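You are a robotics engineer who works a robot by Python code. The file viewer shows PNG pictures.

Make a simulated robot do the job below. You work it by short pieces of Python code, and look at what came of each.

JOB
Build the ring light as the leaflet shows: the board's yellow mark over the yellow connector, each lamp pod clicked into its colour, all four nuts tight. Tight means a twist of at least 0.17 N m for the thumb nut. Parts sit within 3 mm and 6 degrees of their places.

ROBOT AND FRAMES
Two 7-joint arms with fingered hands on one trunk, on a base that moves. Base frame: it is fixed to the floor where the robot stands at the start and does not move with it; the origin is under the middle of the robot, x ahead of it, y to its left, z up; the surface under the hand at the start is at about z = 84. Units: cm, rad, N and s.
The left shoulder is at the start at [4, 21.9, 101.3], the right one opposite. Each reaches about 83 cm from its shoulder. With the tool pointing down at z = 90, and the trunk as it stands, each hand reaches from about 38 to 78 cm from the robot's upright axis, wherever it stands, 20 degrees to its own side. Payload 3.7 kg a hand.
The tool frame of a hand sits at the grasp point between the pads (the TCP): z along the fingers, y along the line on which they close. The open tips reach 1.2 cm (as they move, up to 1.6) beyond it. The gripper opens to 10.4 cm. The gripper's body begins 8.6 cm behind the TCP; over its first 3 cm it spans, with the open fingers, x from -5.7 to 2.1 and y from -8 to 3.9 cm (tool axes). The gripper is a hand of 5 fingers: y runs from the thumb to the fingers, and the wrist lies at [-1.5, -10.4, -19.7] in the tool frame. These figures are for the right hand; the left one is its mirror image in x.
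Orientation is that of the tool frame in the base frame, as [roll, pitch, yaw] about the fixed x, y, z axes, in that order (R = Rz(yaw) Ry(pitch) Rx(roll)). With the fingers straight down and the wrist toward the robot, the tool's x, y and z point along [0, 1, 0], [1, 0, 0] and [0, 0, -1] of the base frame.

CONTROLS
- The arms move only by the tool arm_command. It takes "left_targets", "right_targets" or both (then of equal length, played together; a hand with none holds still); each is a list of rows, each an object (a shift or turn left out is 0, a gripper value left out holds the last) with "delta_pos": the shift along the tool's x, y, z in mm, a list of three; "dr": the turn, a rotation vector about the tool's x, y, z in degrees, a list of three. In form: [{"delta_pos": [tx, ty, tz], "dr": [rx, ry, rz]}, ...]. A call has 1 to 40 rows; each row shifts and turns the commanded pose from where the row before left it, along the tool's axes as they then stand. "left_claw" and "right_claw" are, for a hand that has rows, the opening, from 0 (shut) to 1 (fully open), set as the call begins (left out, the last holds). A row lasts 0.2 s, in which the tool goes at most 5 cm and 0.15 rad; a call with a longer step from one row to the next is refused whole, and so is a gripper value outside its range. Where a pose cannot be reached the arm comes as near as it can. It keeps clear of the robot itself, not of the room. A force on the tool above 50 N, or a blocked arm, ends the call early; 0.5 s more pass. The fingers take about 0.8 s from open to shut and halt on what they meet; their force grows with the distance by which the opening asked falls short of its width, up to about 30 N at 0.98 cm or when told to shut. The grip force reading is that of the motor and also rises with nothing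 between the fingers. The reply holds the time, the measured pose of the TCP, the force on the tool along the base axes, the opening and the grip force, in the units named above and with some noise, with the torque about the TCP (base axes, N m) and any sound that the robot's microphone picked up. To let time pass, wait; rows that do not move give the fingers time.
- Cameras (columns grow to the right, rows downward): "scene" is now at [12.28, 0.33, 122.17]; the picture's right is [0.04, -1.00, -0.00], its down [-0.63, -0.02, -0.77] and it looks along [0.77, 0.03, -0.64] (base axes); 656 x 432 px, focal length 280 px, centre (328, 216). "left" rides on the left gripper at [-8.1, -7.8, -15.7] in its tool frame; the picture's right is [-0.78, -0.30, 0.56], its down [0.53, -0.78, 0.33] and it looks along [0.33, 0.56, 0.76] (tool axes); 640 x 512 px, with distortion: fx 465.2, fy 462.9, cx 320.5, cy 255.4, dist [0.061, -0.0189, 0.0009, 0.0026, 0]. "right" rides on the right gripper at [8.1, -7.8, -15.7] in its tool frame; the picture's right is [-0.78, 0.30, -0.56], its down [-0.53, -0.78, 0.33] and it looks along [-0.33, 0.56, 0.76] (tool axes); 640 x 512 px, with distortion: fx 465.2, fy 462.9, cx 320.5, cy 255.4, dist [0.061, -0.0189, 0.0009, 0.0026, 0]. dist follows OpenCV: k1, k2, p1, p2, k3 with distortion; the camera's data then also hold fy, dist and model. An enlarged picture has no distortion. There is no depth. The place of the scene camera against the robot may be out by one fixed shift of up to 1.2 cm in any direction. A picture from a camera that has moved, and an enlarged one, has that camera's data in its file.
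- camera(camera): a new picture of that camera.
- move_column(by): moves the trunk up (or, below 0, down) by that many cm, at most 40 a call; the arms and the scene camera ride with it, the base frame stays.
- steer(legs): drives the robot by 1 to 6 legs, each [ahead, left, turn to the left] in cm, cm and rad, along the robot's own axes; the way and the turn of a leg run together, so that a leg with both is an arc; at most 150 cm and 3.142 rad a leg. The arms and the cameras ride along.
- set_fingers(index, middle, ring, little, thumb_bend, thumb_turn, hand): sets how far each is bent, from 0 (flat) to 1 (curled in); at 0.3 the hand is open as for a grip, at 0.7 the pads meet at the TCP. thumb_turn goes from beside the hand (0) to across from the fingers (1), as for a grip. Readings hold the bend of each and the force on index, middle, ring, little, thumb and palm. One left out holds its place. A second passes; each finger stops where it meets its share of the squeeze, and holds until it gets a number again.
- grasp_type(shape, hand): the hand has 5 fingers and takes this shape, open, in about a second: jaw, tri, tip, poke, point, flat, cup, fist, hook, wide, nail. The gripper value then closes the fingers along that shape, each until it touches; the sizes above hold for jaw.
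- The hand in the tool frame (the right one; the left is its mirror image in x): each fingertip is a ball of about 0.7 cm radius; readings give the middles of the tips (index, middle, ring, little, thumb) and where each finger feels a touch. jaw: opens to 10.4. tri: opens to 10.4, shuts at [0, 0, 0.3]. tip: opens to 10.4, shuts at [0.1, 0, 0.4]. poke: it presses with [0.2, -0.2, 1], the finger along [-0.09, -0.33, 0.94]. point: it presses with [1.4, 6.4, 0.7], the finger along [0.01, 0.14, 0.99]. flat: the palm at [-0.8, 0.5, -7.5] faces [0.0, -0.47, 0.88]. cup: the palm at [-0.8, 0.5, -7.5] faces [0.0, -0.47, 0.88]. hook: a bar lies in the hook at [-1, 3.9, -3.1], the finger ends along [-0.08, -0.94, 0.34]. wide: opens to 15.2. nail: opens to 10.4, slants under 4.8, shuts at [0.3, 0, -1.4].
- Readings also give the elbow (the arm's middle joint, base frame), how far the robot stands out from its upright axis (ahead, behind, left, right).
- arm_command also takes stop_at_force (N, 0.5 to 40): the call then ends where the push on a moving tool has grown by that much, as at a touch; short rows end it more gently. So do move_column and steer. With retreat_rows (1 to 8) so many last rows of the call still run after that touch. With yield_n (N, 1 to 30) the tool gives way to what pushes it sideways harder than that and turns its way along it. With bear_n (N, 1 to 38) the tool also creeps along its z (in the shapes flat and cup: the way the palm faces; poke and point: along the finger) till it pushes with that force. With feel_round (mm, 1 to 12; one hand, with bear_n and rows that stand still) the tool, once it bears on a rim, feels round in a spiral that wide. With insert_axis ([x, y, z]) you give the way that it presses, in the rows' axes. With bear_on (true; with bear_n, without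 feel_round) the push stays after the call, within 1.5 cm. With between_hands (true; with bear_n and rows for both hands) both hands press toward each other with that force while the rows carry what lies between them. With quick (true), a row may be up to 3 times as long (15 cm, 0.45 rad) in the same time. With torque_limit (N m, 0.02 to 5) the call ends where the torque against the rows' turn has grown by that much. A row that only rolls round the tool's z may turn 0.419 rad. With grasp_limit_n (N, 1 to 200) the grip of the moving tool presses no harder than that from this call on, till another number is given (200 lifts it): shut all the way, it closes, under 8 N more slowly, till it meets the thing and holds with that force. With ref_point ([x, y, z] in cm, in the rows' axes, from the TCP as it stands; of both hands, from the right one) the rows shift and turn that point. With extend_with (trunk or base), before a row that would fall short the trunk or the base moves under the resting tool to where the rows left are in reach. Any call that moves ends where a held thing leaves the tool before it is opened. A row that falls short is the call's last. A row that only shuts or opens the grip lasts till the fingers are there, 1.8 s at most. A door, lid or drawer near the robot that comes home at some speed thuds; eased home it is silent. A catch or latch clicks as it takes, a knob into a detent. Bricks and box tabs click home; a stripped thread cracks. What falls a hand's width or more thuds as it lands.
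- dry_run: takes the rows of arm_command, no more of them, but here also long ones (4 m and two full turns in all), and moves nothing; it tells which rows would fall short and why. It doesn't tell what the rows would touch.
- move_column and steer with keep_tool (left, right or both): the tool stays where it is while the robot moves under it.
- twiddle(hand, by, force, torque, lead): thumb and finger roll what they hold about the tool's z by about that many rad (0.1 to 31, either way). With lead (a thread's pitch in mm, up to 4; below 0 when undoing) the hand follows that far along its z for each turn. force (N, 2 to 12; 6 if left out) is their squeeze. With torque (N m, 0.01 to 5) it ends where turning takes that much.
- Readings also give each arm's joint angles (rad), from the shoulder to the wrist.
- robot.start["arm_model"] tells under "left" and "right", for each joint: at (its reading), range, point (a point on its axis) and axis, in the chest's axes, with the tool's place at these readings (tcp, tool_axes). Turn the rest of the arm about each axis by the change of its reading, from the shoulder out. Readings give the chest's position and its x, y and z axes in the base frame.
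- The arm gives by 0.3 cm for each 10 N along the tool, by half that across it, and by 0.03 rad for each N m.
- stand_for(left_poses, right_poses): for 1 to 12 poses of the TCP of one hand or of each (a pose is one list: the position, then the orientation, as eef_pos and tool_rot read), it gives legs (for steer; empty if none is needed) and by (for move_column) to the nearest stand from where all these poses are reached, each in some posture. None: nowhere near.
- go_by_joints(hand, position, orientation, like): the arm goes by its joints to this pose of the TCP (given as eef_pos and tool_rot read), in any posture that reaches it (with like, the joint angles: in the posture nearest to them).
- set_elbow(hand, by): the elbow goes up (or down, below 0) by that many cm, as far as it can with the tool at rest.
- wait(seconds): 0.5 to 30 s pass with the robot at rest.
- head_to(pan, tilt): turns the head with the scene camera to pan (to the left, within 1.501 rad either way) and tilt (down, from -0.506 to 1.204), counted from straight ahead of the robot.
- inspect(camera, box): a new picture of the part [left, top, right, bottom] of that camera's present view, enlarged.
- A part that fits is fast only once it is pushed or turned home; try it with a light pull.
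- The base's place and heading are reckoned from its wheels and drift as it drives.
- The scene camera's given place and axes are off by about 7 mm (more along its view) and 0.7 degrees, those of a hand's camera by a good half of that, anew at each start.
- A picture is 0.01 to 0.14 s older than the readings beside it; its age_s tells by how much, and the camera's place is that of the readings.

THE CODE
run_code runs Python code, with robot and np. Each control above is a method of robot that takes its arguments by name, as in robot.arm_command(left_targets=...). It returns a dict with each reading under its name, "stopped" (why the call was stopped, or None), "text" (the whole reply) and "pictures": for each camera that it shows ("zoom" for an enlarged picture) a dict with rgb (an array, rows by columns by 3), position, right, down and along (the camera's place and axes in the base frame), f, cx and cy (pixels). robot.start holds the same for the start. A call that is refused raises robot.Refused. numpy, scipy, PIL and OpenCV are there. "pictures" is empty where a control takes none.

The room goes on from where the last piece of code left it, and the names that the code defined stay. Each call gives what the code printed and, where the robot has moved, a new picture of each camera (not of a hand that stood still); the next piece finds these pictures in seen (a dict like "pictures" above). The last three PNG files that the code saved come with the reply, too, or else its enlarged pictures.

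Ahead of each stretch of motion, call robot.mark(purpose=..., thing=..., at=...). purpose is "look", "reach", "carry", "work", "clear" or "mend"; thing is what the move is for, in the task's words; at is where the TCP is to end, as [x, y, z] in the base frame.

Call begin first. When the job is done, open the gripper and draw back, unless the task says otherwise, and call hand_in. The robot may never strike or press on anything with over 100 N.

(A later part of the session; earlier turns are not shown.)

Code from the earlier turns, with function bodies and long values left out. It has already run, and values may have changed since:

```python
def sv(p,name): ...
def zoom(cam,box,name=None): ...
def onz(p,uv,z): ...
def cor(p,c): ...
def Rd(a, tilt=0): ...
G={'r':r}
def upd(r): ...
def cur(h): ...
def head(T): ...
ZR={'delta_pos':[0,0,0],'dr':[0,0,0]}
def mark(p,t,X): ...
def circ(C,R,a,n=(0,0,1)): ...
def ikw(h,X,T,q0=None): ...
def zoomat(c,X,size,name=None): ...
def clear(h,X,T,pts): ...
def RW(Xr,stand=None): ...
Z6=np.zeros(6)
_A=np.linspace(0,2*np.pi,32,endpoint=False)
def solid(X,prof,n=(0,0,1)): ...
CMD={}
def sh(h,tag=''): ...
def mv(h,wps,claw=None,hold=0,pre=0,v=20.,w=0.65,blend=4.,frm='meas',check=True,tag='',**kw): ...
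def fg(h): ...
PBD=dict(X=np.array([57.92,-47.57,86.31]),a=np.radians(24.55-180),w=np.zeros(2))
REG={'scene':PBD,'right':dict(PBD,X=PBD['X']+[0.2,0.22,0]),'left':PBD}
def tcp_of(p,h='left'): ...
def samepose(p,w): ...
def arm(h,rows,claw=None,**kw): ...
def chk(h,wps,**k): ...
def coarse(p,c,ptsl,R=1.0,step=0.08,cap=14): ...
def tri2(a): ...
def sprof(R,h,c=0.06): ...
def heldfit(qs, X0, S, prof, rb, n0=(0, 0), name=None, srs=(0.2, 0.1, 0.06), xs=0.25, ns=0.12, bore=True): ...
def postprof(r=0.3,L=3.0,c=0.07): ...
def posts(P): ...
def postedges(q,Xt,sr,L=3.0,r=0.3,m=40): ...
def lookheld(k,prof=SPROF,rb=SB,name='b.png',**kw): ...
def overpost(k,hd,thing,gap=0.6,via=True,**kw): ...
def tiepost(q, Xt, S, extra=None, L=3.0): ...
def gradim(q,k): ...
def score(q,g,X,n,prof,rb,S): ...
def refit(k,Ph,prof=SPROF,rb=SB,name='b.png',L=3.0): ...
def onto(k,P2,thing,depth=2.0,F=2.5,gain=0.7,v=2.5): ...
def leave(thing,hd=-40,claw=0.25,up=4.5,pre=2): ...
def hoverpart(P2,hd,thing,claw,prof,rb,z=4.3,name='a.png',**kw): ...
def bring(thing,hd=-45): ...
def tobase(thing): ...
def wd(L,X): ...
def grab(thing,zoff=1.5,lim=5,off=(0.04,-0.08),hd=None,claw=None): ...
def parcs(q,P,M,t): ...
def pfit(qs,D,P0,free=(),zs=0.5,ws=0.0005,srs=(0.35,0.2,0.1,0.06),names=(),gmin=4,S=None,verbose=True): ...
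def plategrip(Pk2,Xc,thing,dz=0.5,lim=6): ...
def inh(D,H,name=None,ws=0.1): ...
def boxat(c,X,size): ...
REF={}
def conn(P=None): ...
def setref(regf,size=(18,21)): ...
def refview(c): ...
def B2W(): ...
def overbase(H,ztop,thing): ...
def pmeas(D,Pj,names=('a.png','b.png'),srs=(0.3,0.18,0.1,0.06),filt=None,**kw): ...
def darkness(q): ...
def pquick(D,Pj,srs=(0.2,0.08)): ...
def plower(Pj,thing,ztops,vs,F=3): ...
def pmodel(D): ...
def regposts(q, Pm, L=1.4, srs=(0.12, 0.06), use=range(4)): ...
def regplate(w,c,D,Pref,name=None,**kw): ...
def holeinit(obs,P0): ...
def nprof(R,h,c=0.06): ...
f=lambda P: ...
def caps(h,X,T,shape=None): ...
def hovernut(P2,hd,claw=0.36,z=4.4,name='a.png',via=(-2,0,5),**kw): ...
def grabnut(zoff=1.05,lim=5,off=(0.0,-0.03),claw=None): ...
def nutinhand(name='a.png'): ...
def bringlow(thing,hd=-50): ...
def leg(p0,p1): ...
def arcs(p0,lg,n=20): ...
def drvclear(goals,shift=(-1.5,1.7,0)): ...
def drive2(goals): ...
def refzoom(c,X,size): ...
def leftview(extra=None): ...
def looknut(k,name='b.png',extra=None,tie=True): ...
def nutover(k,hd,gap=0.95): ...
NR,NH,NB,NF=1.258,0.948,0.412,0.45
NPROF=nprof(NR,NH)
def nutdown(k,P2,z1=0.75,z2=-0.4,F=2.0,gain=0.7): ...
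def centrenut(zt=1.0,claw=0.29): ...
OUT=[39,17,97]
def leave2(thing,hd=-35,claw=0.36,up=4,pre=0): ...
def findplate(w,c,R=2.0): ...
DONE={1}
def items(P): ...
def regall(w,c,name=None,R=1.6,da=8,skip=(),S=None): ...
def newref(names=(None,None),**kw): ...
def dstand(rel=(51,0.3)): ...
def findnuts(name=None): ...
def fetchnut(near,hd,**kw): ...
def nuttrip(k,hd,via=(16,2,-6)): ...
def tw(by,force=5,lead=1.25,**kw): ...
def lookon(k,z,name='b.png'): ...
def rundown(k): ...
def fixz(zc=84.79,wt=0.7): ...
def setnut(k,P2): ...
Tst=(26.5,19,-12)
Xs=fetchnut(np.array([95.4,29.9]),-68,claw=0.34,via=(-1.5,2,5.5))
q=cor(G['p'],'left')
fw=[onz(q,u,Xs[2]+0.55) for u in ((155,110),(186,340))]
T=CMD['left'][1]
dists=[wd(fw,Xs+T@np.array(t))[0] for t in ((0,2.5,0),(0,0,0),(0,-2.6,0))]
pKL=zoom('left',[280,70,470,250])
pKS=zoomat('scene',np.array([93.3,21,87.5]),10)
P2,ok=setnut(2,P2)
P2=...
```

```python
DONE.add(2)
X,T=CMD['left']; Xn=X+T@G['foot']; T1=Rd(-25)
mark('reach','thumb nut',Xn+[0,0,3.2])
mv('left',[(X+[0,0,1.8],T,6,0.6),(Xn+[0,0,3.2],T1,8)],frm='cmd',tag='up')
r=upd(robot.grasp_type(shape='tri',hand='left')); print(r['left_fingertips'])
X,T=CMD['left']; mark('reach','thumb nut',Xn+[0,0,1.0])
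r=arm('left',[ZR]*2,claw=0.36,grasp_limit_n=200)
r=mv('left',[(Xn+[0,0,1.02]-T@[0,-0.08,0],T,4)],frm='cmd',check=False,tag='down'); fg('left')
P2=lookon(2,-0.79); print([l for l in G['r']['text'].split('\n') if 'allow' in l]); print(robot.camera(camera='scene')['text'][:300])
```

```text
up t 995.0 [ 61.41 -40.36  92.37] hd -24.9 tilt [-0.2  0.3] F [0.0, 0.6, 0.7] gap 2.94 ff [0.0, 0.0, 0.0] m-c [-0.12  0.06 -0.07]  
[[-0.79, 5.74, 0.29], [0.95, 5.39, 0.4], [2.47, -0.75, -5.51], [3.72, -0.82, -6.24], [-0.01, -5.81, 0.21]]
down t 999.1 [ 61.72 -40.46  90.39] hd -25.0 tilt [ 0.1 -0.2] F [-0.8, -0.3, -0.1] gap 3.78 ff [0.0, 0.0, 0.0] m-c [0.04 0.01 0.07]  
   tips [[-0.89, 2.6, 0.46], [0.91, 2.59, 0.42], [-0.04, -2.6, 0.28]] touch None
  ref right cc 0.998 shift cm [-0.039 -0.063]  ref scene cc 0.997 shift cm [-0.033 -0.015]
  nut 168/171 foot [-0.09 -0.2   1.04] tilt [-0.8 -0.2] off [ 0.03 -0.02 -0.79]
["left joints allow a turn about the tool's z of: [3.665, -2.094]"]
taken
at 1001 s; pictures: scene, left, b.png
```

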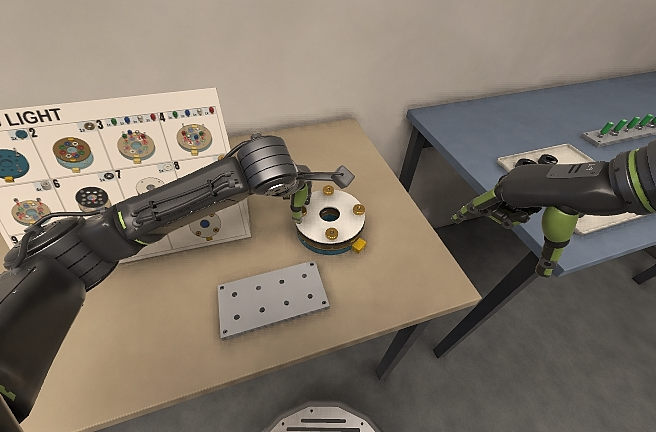

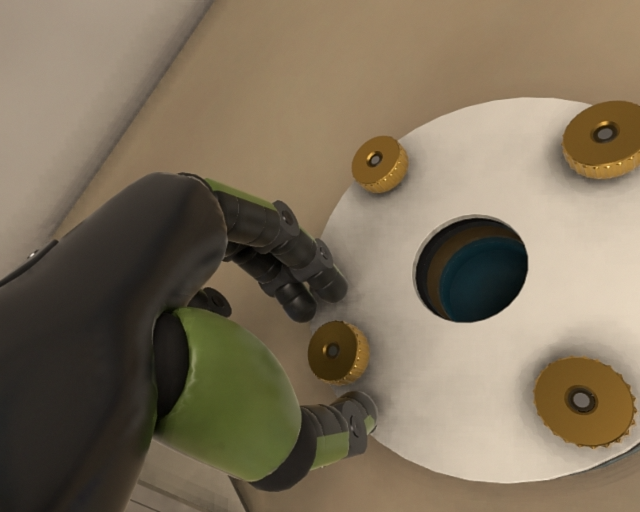

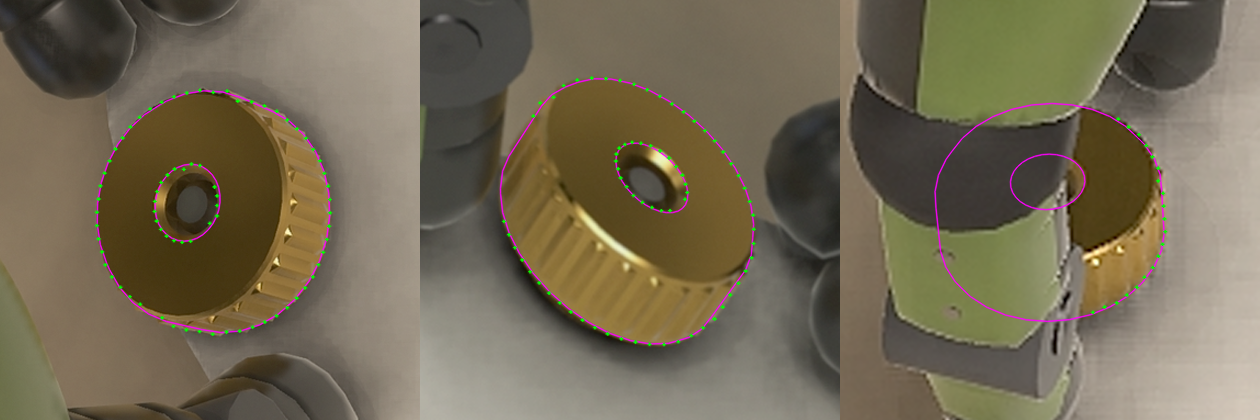

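```python
def rd(tag=''):
    r=G['r']; print('  ',tag,'torque',r['left_ft_torque'],'F',r['left_wrist_force'],'grip',r['left_grip_force'],'hd %.1f'%head(cur('left')[1]))
def gripnut(lim=20):
    X,T=CMD['left']; dl=T@(G['foot']-[0,-0.08,0.92]); mark('work','thumb nut',X+dl)
    if np.linalg.norm(dl)>0.08: mv('left',[(X+dl,T,2)],frm='cmd',check=False,tag='centre')
    G['foot']=np.array([0,-0.08,0.92])
    r=arm('left',[ZR]*3,claw=0.0,grasp_limit_n=lim); sh('left','grip'); fg('left'); rd(); return r
def twist(n,step,lim,ref=None):
    ref=[float(G['foot'][0]),float(G['foot'][1]),0.] if ref is None else ref
    rows=[{'dr':[0,0,float(np.degrees(step))]}]*n; mark('work','thumb nut',cur('left')[0])
    t=robot.dry_run(left_targets=rows)['text']; assert 'every row is in reach' in t,t
    h0=head(cur('left')[1]); r=upd(robot.arm_command(left_targets=rows,torque_limit=lim,ref_point=ref)); CMD['left']=cur('left')
    sh('left','twist'); print('  turned %.1f'%(h0-head(cur('left')[1])),r['stopped']); fg('left'); rd(); return r
p0=zoom('left',[270,290,410,410],'a.png')
r=gripnut(20)
ff=r['left_finger forces']
if min(ff[0],ff[1],ff[4])>3:
    r=twist(30,0.045,0.21)
zoom('left',[270,290,410,410],'b.png'); q=refview('scene'); sv(q,'c.png')
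```

```text
centre t 1003.3 [ 61.51 -40.61  90.23] hd -25.0 tilt [ 0.1 -0.2] F [0.2, 0.0, 0.7] gap 3.78 ff [0.0, 0.0, 0.0] m-c [-0.02 -0.07  0.02]  
grip t 1005.0 [ 61.5  -40.64  90.2 ] hd -25.0 tilt [ 0.1 -0.2] F [-0.4, -0.4, 0.0] gap 1.8 ff [5.3, 7.7, 12.2] m-c [-0.02 -0.07 -0.01]  
   tips [[-0.91, 1.37, 0.36], [0.9, 1.54, 0.39], [-0.09, -1.7, 0.23]] touch [[-0.55, 0.95, 0.26], [0.72, 1.07, 0.36], [0.15, -1.19, 0.21]]
    torque [0.0, -0.03, 0.0] F [-0.4, -0.4, 0.0] grip 14.3 hd -25.0
twist t 1011.4 [ 61.35 -40.36  90.14] hd -102.5 tilt [-0.3 -0.1] F [-0.5, 2.0, 0.4] gap 1.59 ff [5.8, 12.5, 19.4] m-c [0. 0. 0.]  
  turned 77.5 None
   tips [[-0.96, 1.23, 0.27], [0.9, 1.54, 0.39], [-0.09, -1.7, 0.23]] touch [[-0.66, 0.77, 0.25], [0.69, 1.06, 0.45], [0.1, -1.16, 0.13]]
    torque [-0.01, 0.0, 0.05] F [-0.5, 2.0, 0.4] grip 19.7 hd -102.5
  ref scene cc 0.999 shift cm [ 0.026 -0.024]
at 1012 s; pictures: scene, left, a.png, b.png, c.png
```

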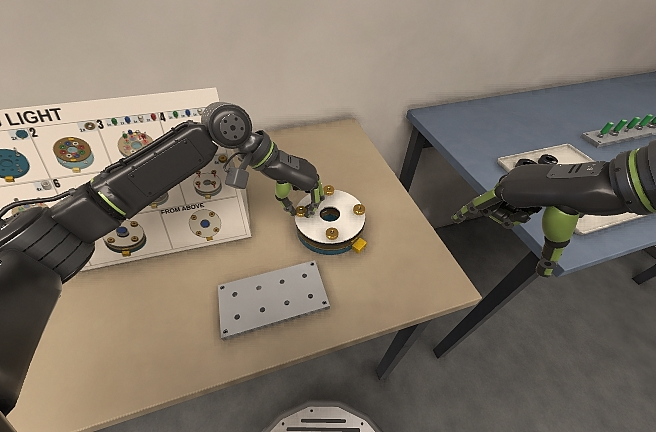

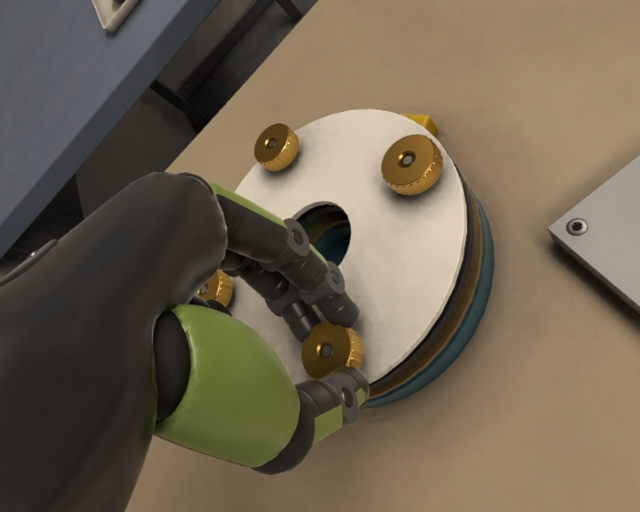

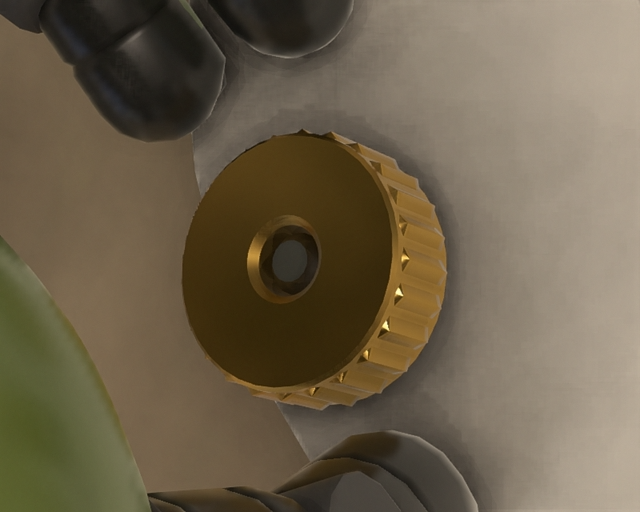

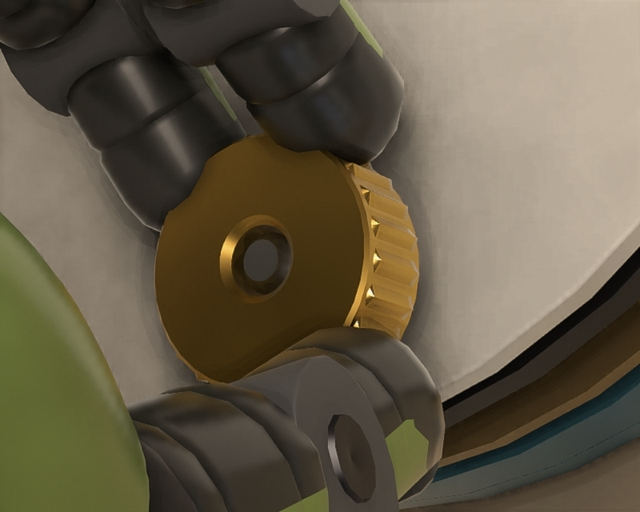

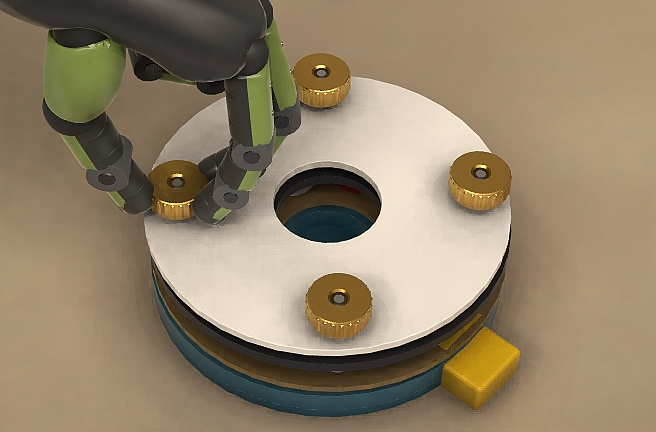

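```python
X,T=cur('left'); print(chk('left',[(X,Rd(-125),5),(X,Rd(-152),5)]))
r=twist(24,0.035,0.17)
zoom('left',[270,290,410,410],'b.png'); q=refview('scene'); sv(q,'c.png')
```

```text
Traceback (most recent call last):
  File "code194", line 1, in <module>
    X,T=cur('left'); print(chk('left',[(X,Rd(-125),5),(X,Rd(-152),5)]))
                           ~~~^^^^^^^^^^^^^^^^^^^^^^^^^^^^^^^^^^^^^^^^
  File "code95", line 18, in chk
    if m.min()<1.5: raise RuntimeError('leaflet %s'%m)
                    ^^^^^^^^^^^^^^^^^^^^^^^^^^^^^^^^^^
RuntimeError: leaflet [10.5  0.5  2.6  5.4]
at 1012 s; pictures: none, as the robot has not moved
```

```python
def turnclear(X,hds):
    q=G['r']['left_joint angles']; out=[]
    for a in hds:
        q,e,mm,pts=ikw('left',X,Rd(a),q); out.append((a,round(float(mm),2),clear('left',X,Rd(a),pts)))
    return out
for o in turnclear(cur('left')[0],range(-105,-150,-10)): print(o)
```

```text
(-105, 0.76, [10.5, 4.6, 2.9, 12.9])
(-115, 0.69, [10.5, 3.1, 2.6, 11.5])
(-125, 0.61, [10.5, 1.9, 2.6, 9.9])
(-135, 0.52, [10.6, 0.9, 2.8, 8.2])
(-145, 0.43, [10.9, 0.5, 3.3, 6.6])
at 1012 s; pictures: none, as the robot has not moved
```

```python
r=twist(12,0.035,0.17)
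zoom('left',[270,290,410,410],'b.png'); q=refview('scene'); sv(q,'c.png')
```

```text
twist t 1014.5 [ 61.33 -40.36  90.11] hd -126.7 tilt [0.  0.2] F [0.2, 4.4, 0.1] gap 1.56 ff [5.6, 12.0, 19.8] m-c [0. 0. 0.]  
  turned 24.2 None
   tips [[-0.96, 1.23, 0.27], [0.9, 1.54, 0.39], [-0.03, -1.7, 0.15]] touch [[-0.5, 0.93, 0.33], [0.77, 1.13, 0.43], [0.16, -1.25, 0.18]]
    torque [-0.01, 0.03, -0.02] F [0.2, 4.4, 0.1] grip 20.0 hd -126.7
  ref scene cc 0.997 shift cm [ 0.043 -0.018]
at 1015 s; pictures: scene, left, b.png, c.png
```

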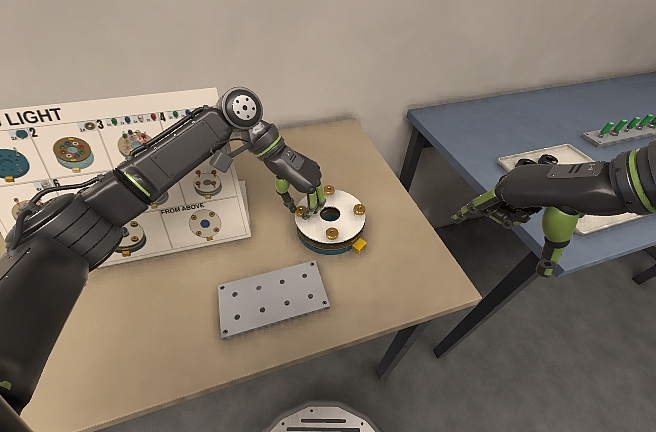

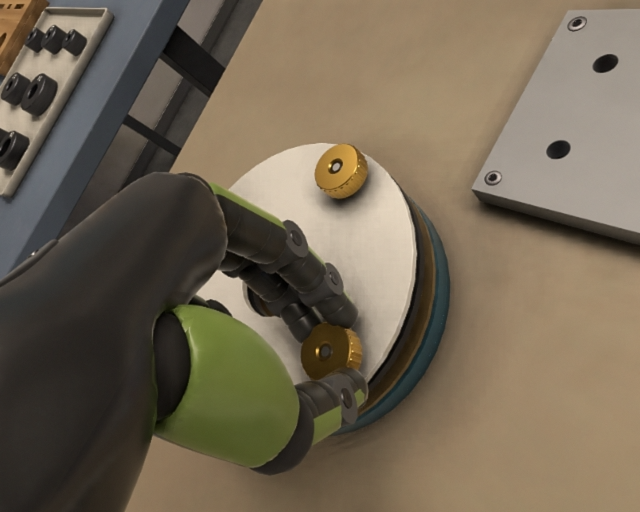

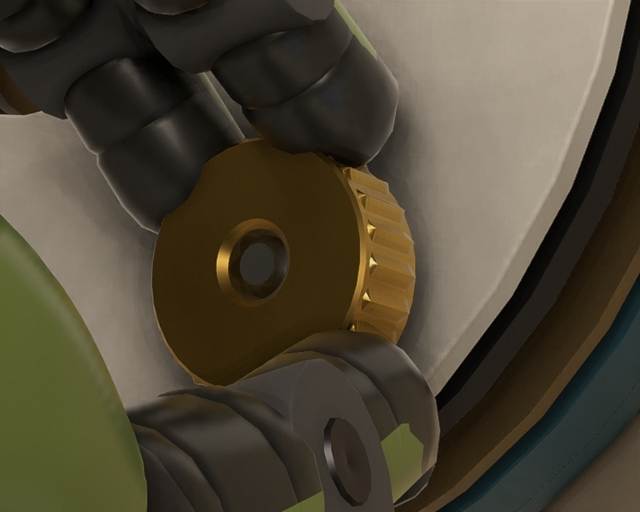

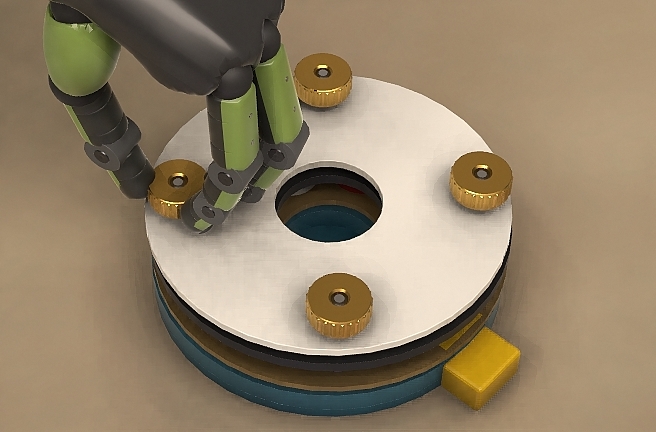

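```python
def swing(to,claw=0.35):
    X,T=cur('left'); a=(head(T)-to); n=max(3,int(np.ceil(abs(a)/15))+1); wgt=np.sin(np.linspace(0,np.pi,n+2)[1:-1])**0.6; wgt/=wgt.sum()
    rows=[ZR]*2+[{'dr':[0,0,float(a*w_)]} for w_ in wgt]; t=robot.dry_run(left_targets=rows)['text']; assert 'every row is in reach' in t,t
    mark('work','thumb nut',X); r=upd(robot.arm_command(left_targets=rows,left_claw=claw)); CMD['left']=cur('left'); sh('left','back'); return r
def lookrel(name='b.png'):
    p=zoom('left',[260,280,420,430]); Xc,Tc=tcp_of(p)
    X0=Xc+Tc@G['foot']; q=cor(p,'left'); X0=X0+coarse(q,Z6,[solid(X0,NPROF),circ(X0+[0,0,NH],NB,_A)],R=0.6,step=0.06,cap=10)
    Ph=heldfit([q],X0,caps('left',Xc,Tc),NPROF,NB,name=name,srs=(0.15,0.07),xs=0.12,ns=0.02); G['foot']=Tc.T@(Ph['X']-Xc); print('  foot',np.round(G['foot'],2),Ph['inl'])
print(turnclear(cur('left')[0],(-90,-60,-30,0,15)))
swing(10); lookrel('a.png')
r=gripnut(20); ff=r['left_finger forces']
if min(ff[0],ff[1],ff[4])>3: r=twist(36,0.06,0.2)
zoom('left',[270,290,410,410],'b.png'); q=refview('scene'); sv(q,'c.png')
```

```text
[(-90, 0.85, [10.9, 6.9, 3.7, 14.8]), (-60, 0.67, [11.3, 11.4, 6.0, 17.8]), (-30, 0.6, [11.4, 14.1, 3.6, 19.8]), (0, 0.41, [13.4, 16.0, 2.2, 20.4]), (15, 0.36, [15.2, 17.0, 2.5, 20.2])]
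back t 1020.8 [ 61.28 -40.61  90.2 ] hd 10.2 tilt [ 0.3 -0.3] F [0.1, -0.1, -0.5] gap 3.75 ff [0.0, 0.0, 0.1] m-c [0. 0. 0.]  
  foot [-0.12  0.22  0.93] 75/82
centre t 1021.6 [ 61.52 -40.71  90.06] hd 10.1 tilt [-0.   0.1] F [0.2, -0.4, -1.0] gap 3.75 ff [0.0, 0.0, 0.0] m-c [-0.06 -0.02 -0.09]  
grip t 1024.1 [ 61.48 -40.73  90.05] hd 10.0 tilt [-0.2  0. ] F [-2.3, -0.6, -0.5] gap 1.82 ff [5.6, 5.4, 13.9] m-c [-0.1  -0.04 -0.1 ]  
   tips [[-0.94, 1.33, 0.33], [0.94, 1.48, 0.33], [-0.02, -1.65, 0.35]] touch [[-0.74, 0.91, 0.3], [0.73, 1.08, 0.39], [-0.04, -1.24, 0.28]]
    torque [0.0, 0.02, 0.04] F [-2.3, -0.6, -0.5] grip 19.6 hd 10.0
twist t 1031.2 [ 61.57 -40.56  90.17] hd -68.9 tilt [ 0. -0.] F [-0.7, 0.8, 0.3] gap 1.65 ff [4.6, 15.4, 19.8] m-c [0. 0. 0.] stopped in row 24 (left hand): the torque grew by the amount asked; th 
  turned 78.9 stopped in row 24 (left hand): the torque grew by the amount asked; the commanded pose is now the measured one
   tips [[-0.84, 1.25, 0.3], [0.82, 1.7, 0.31], [-0.02, -1.47, 0.17]] touch [[-0.5, 0.87, 0.3], [0.87, 1.29, 0.27], [0.09, -1.06, 0.15]]
    torque [-0.03, -0.02, 0.2] F [-0.7, 0.8, 0.3] grip 20.5 hd -68.9
  ref scene cc 0.996 shift cm [-0.296  0.045]
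at 1032 s; pictures: scene, left, a.png, b.png, c.png
```

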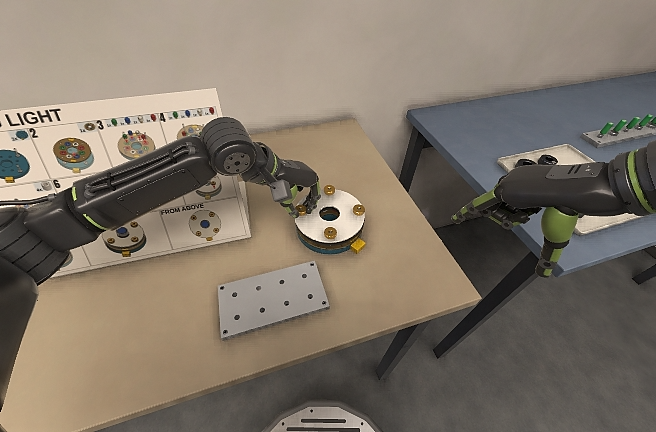

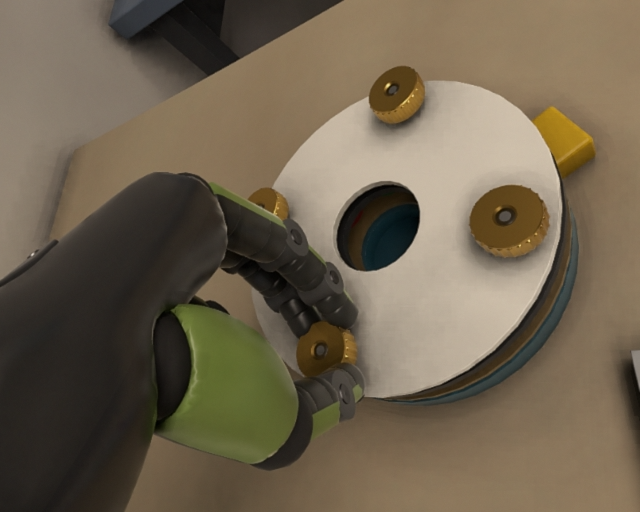

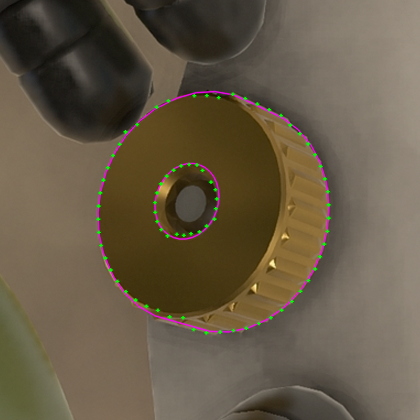

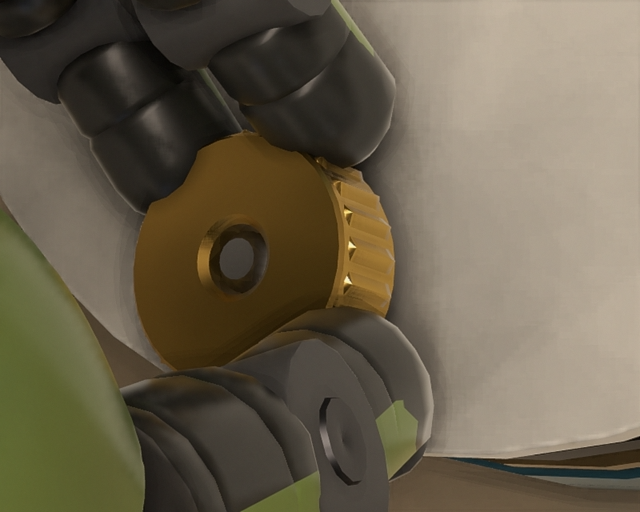

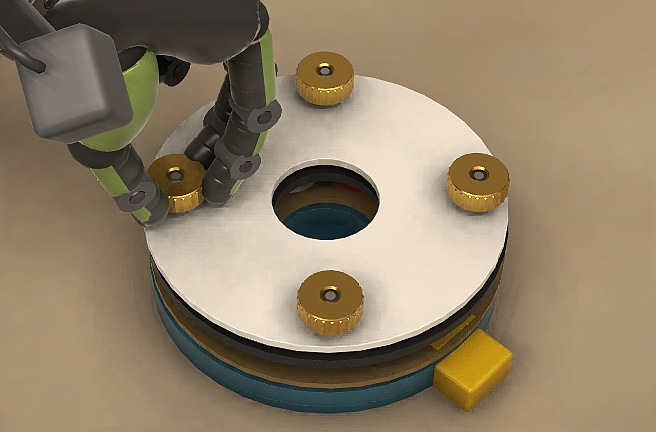

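```python
def meantorque(n=4):
    v=[]
    for i in range(n): r=upd(robot.wait(seconds=0.5)); v.append(r['left_ft_torque'][2])
    print('  torque z',v,'mean %.3f'%np.mean(v)); return np.mean(v)
meantorque(4); fg('left'); q=refview('scene')
```

```text
torque z [0.14, 0.11, 0.14, 0.16] mean 0.138
   tips [[-0.97, 1.14, 0.2], [0.82, 1.7, 0.31], [-0.02, -1.47, 0.17]] touch [[-0.47, 0.88, 0.32], [0.77, 1.29, 0.25], [0.17, -1.0, 0.21]]
  ref scene cc 0.996 shift cm [-0.313  0.036]
at 1036 s; pictures: scene, 1296_zoom.png
```

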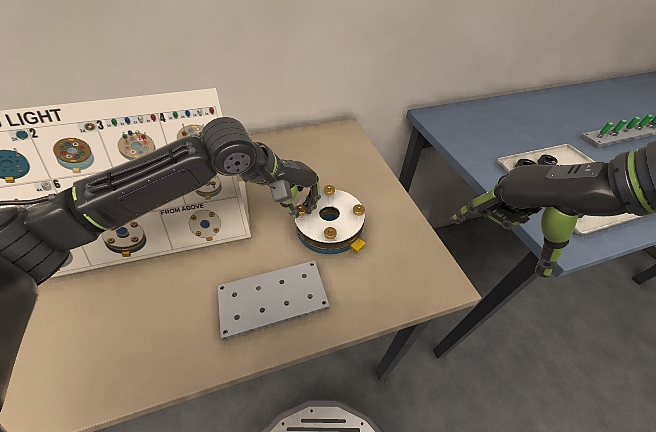

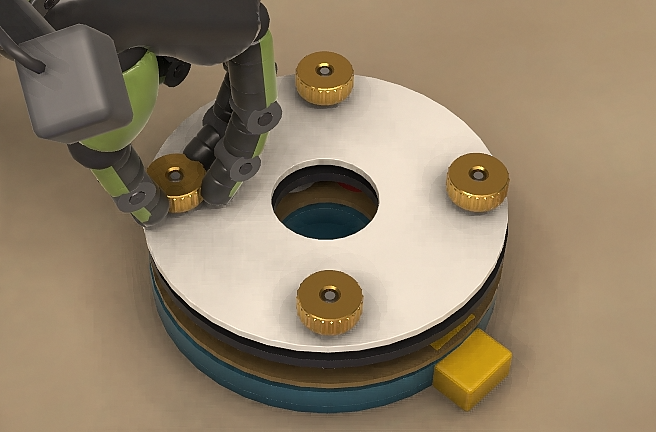

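```python
def baseyaw(skip=(),name=None):
    X,T=cur('left'); w=zoom('scene',REF['scene']['box']); return regall(w,'scene',name,R=1.0,da=6,skip=skip,S=caps('left',X,T))
b0=baseyaw(skip=(2,)); zoom('left',[270,290,410,410],'a.png')
r=twist(7,0.04,0.15,ref=[0.25,0,0])
b1=baseyaw(skip=(2,),name='c.png'); zoom('left',[270,290,410,410],'b.png')
```

```text
reg scene [ 59.88 -46.53] a -153.20 vs plate [ 0.02 -0.04] inl 119/121
twist t 1041.0 [ 61.48 -40.73  90.1 ] hd -85.3 tilt [0.2 0.2] F [-4.3, 1.4, -0.3] gap 1.64 ff [0.5, 15.5, 19.4] m-c [0. 0. 0.]  
  turned 16.1 None
   tips [[-0.78, 0.86, 0.24], [0.92, 1.58, 0.34], [0.0, -1.38, 0.18]] touch [[-0.24, 0.52, 0.24], [0.77, 1.25, 0.34], [0.19, -1.09, 0.26]]
    torque [0.01, -0.01, 0.08] F [-4.3, 1.4, -0.3] grip 19.8 hd -85.3
  reg scene [ 59.97 -46.52] a -153.96 vs plate [ 0.02 -0.03] inl 116/120
at 1043 s; pictures: scene, left, a.png, c.png, b.png
```

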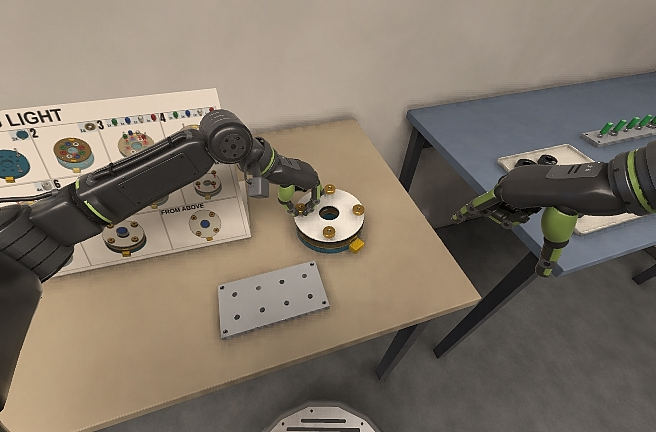

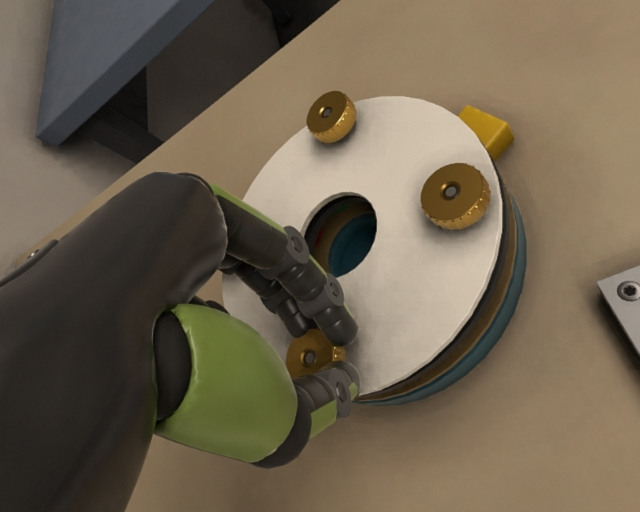

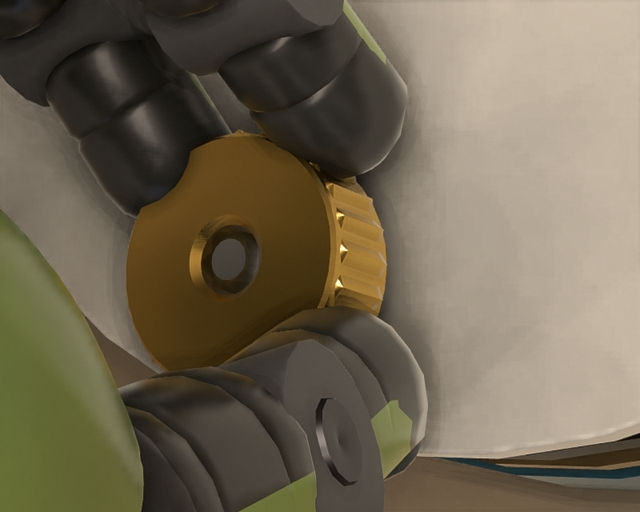

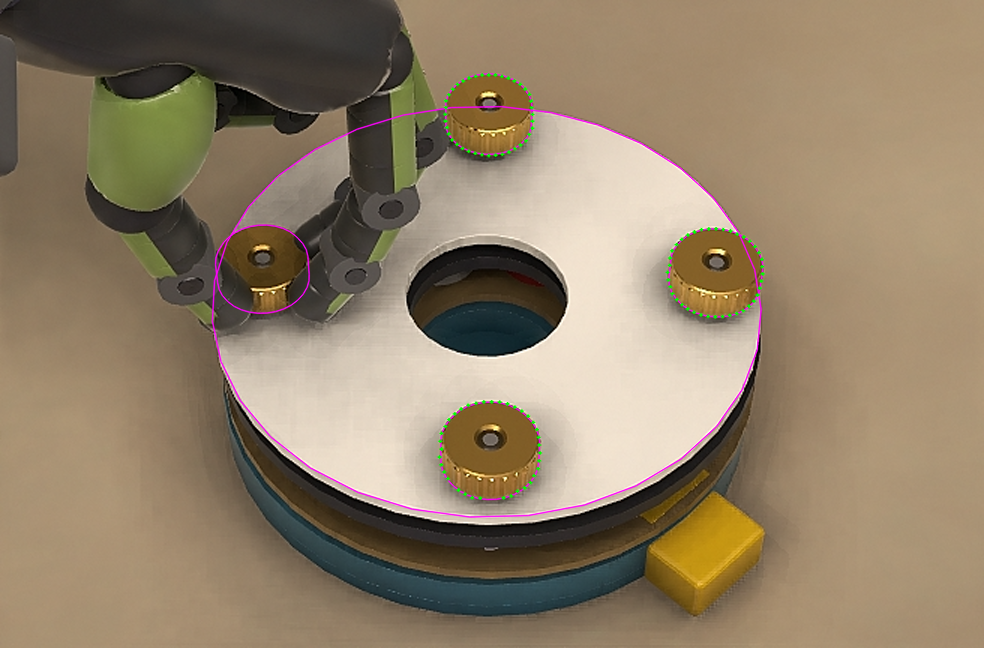

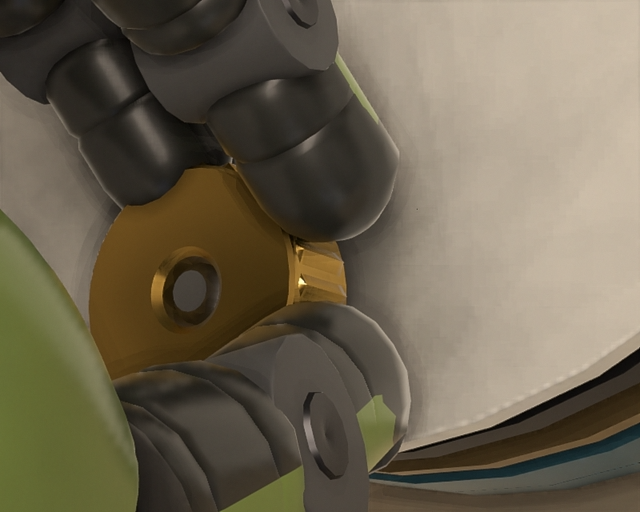

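```python
G['foot']=np.array([0.5,0.0,0.92])
X,T=cur('left'); Xn=X+T@G['foot']; T1=Rd(-55); mark('work','thumb nut',Xn+[0,0,0.92])
mv('left',[(Xn+[0,0,0.92]-T1@[0,-0.08,0],T1,3)],claw=0.35,pre=2,w=0.6,tag='regrip',grasp_limit_n=200)
G['foot']=np.array([0,-0.08,0.92]); lookrel('a.png'); b0=baseyaw(skip=(2,))
def gripnut(lim=200,tgt=(-0.05,-0.05,0.9)):
    X,T=CMD['left']; dl=T@(G['foot']-tgt); mark('work','thumb nut',X+dl)
    if np.linalg.norm(dl)>0.1: mv('left',[(X+dl,T,2)],frm='cmd',check=False,tag='centre'); G['foot']=np.array(tgt)
    r=arm('left',[ZR]*2,claw=0.0,grasp_limit_n=lim); sh('left','grip'); fg('left'); rd(); return r
r=gripnut(); ff=r['left_finger forces']; zoom('left',[270,290,410,410],'a.png')
if min(ff[0],ff[1],ff[4])>3: r=twist(9,0.07,0.25)
zoom('left',[270,290,410,410],'b.png'); b1=baseyaw(skip=(2,),name='c.png')
```

```text
regrip t 1045.5 [ 62.01 -40.6   90.12] hd -54.8 tilt [-0.2 -0. ] F [-0.4, -1.1, -0.2] gap 3.56 ff [0.0, 0.0, 0.1] m-c [-0.01  0.11  0.01]  
  foot [0.18 0.09 0.85] 73/79
  reg scene [ 60.09 -46.51] a -154.92 vs plate [ 0.02 -0.04] inl 121/122
centre t 1046.6 [ 62.15 -40.66  90.21] hd -55.0 tilt [-0.1 -0.1] F [-0.1, 0.4, -0.9] gap 3.56 ff [0.0, 0.1, 0.0] m-c [-0.1   0.02  0.04]  
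grip t 1048.1 [ 62.16 -40.52  90.25] hd -55.0 tilt [-0.1 -0.1] F [-1.2, 1.4, 0.1] gap 1.73 ff [9.2, 9.6, 20.6] m-c [-0.06  0.11  0.06]  
   tips [[-0.83, 1.54, 0.24], [0.99, 1.54, 0.38], [0.08, -1.46, 0.31]] touch [[-0.72, 1.23, 0.25], [0.75, 1.21, 0.41], [-0.04, -1.05, 0.3]]
    torque [-0.01, -0.02, 0.01] F [-1.2, 1.4, 0.1] grip 21.8 hd -55.0
twist t 1050.8 [ 62.21 -40.54  90.28] hd -91.0 tilt [ 0.1 -0. ] F [-1.5, 1.9, -0.1] gap 1.39 ff [9.3, 22.6, 28.6] m-c [0. 0. 0.]  
  turned 36.0 None
   tips [[-0.63, 1.25, 0.3], [1.5, 1.63, 0.35], [-0.24, -1.09, 0.22]] touch [[-0.41, 0.93, 0.29], [1.24, 1.25, 0.42], [0.12, -0.8, 0.26]]
    torque [-0.04, -0.01, 0.13] F [-1.5, 1.9, -0.1] grip 30.4 hd -91.0
  reg scene [ 60.62 -46.65] a -151.31 vs plate [ 0.03 -0.08] inl 51/73
at 1051 s; pictures: scene, left, a.png, b.png, c.png
```

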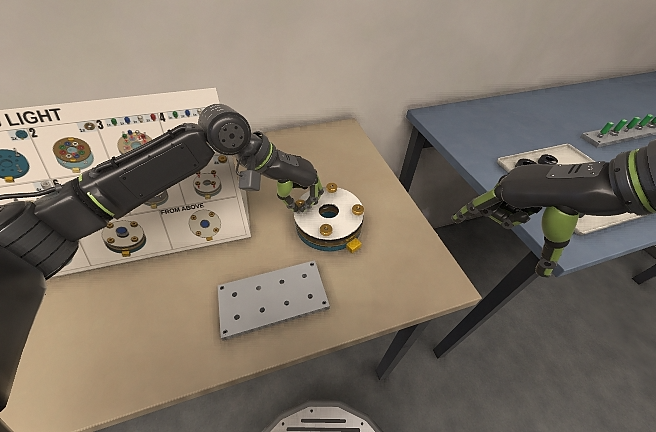

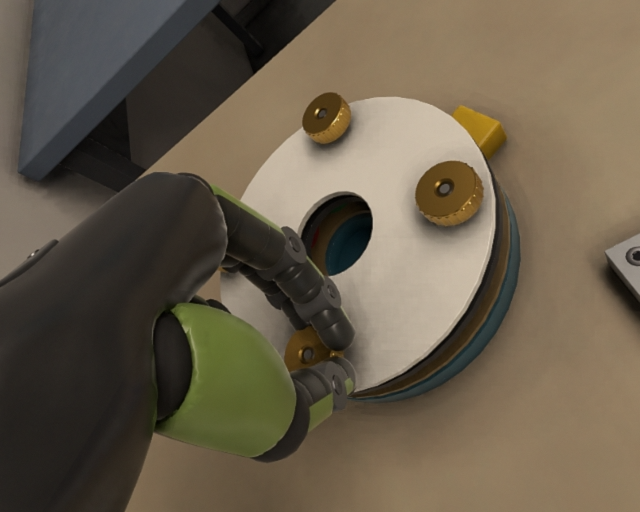

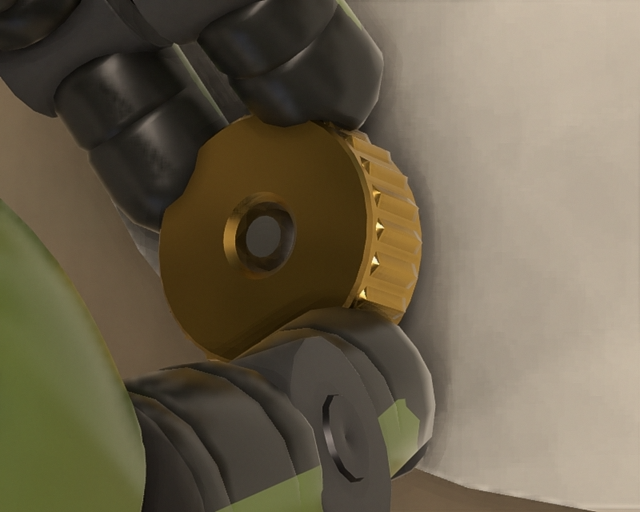

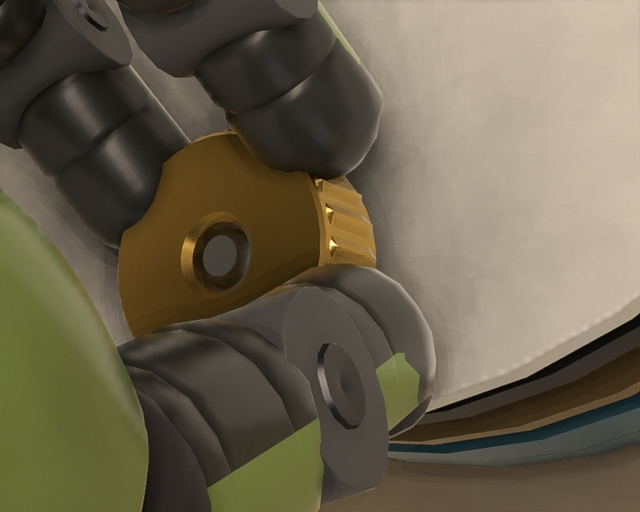

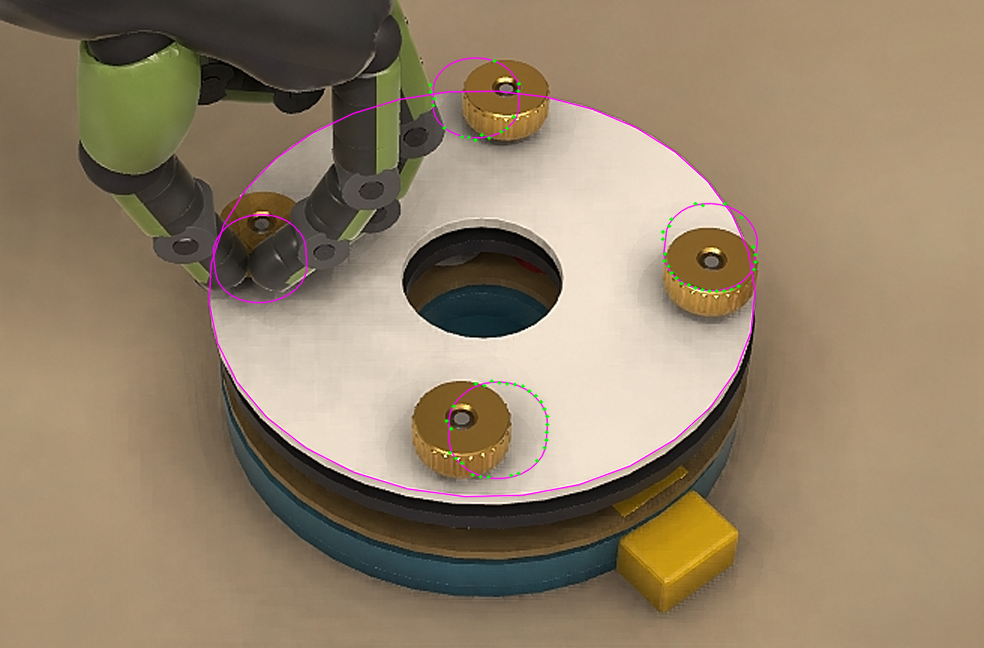

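```python
G['foot']=np.array([0.6,0.1,0.92])
X,T=cur('left'); Xn=X+T@G['foot']; T1=Rd(-60); mark('work','thumb nut',Xn+[0,0,0.92])
mv('left',[(Xn+[0,0,0.92]-T1@[-0.05,-0.05,0],T1,3)],claw=0.35,pre=2,w=0.6,tag='regrip')
G['foot']=np.array([-0.05,-0.05,0.92]); lookrel('c.png')
for c in ('scene','right'): REG[c]=dict(X=REG[c]['X']+[0.9,-0.15,0],a=np.radians(-161),w=np.zeros(2))
X,T=cur('left'); newref(('a.png','b.png'),skip=(2,),S=caps('left',X,T))
qa,qb=refview('scene'),refview('right'); sv(qa,'a.png'); sv(qb,'b.png')
```

```text
regrip t 1054.9 [ 62.83 -40.85  90.2 ] hd -60.4 tilt [-0.1 -0.3] F [-2.7, -4.9, -0.1] gap 3.52 ff [0.0, 5.0, 0.1] m-c [-0.05 -0.18 -0.08]  
  foot [ 0.75 -0.25  0.99] 37/53
  reg scene [ 61.41 -46.54] a -165.86 vs plate [-0.01 -0.04] inl 115/120
  reg right [ 61.6  -46.28] a -164.81 vs plate [ 0.02 -0.02] inl 122/122
  ref scene cc 0.998 shift cm [-0.045 -0.085]  ref right cc 1.000 shift cm [0.005 0.01 ]
at 1059 s; pictures: scene, left, c.png, a.png, b.png
```

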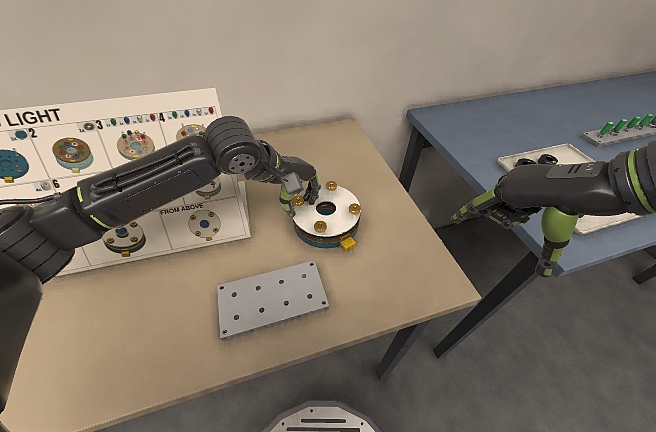

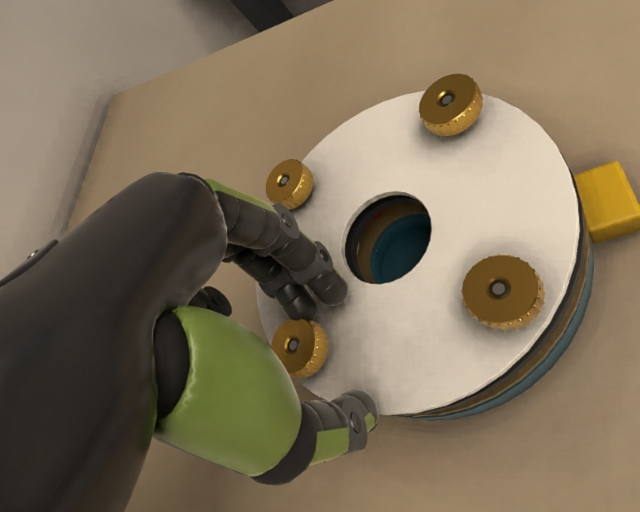

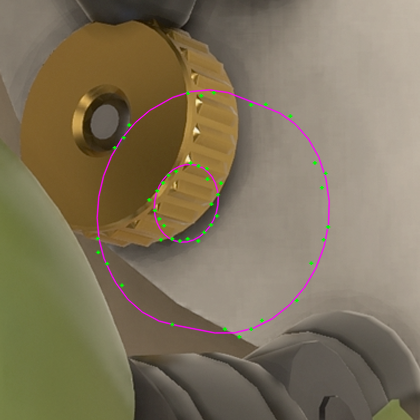

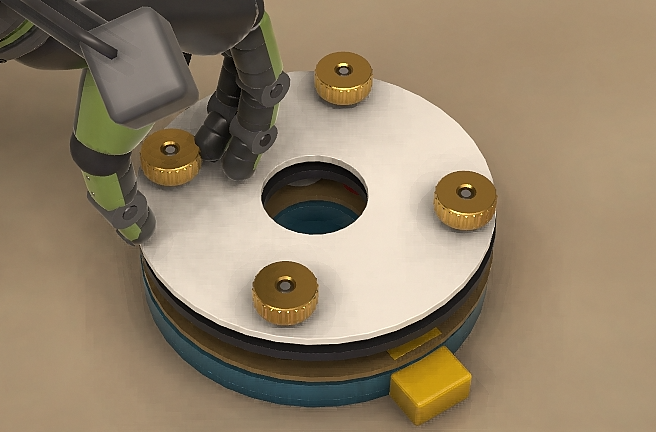

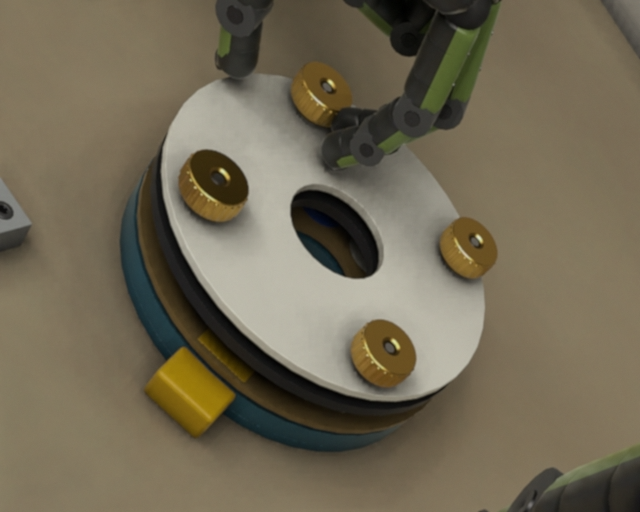

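```python
X,T=CMD['left']; mark('mend','thumb nut',X+[-0.3,-0.3,3.2])
mv('left',[(X+[-0.25,-0.4,0.3],T,2.5,0.2),(X+[0.6,0.8,3.2],T,6)],frm='cmd',check=False,tag='up')
X,T=cur('left'); newref(skip=(),S=caps('left',X,T))
qa,qb=refview('scene'),refview('right'); print()
C,Rz,da=B2W(); za=zoomat('scene',C+Rz@(conn()-PBD['X']),5,'a.png'); zb=zoomat('right',C+Rz@(conn()-PBD['X']),5,'b.png'); samepose(za,REF['scene']['q']); samepose(zb,REF['right']['q'])
```

```text
up t 1060.4 [ 63.65 -39.96  93.42] hd -60.3 tilt [-0.1 -0. ] F [-0.8, -0.1, -0.1] gap 3.44 ff [0.0, 0.0, 0.0] m-c [ 0.12 -0.06 -0.04]  
  reg scene [ 61.5  -46.36] a -164.83 vs plate [-0.01 -0.05] inl 160/163
  reg right [ 61.63 -46.26] a -164.80 vs plate [ 0.02 -0.03] inl 162/162
  ref scene cc 1.000 shift cm [-0.004 -0.   ]  ref right cc 1.000 shift cm [0.002 0.004]
at 1063 s; pictures: scene, left, a.png, b.png
```

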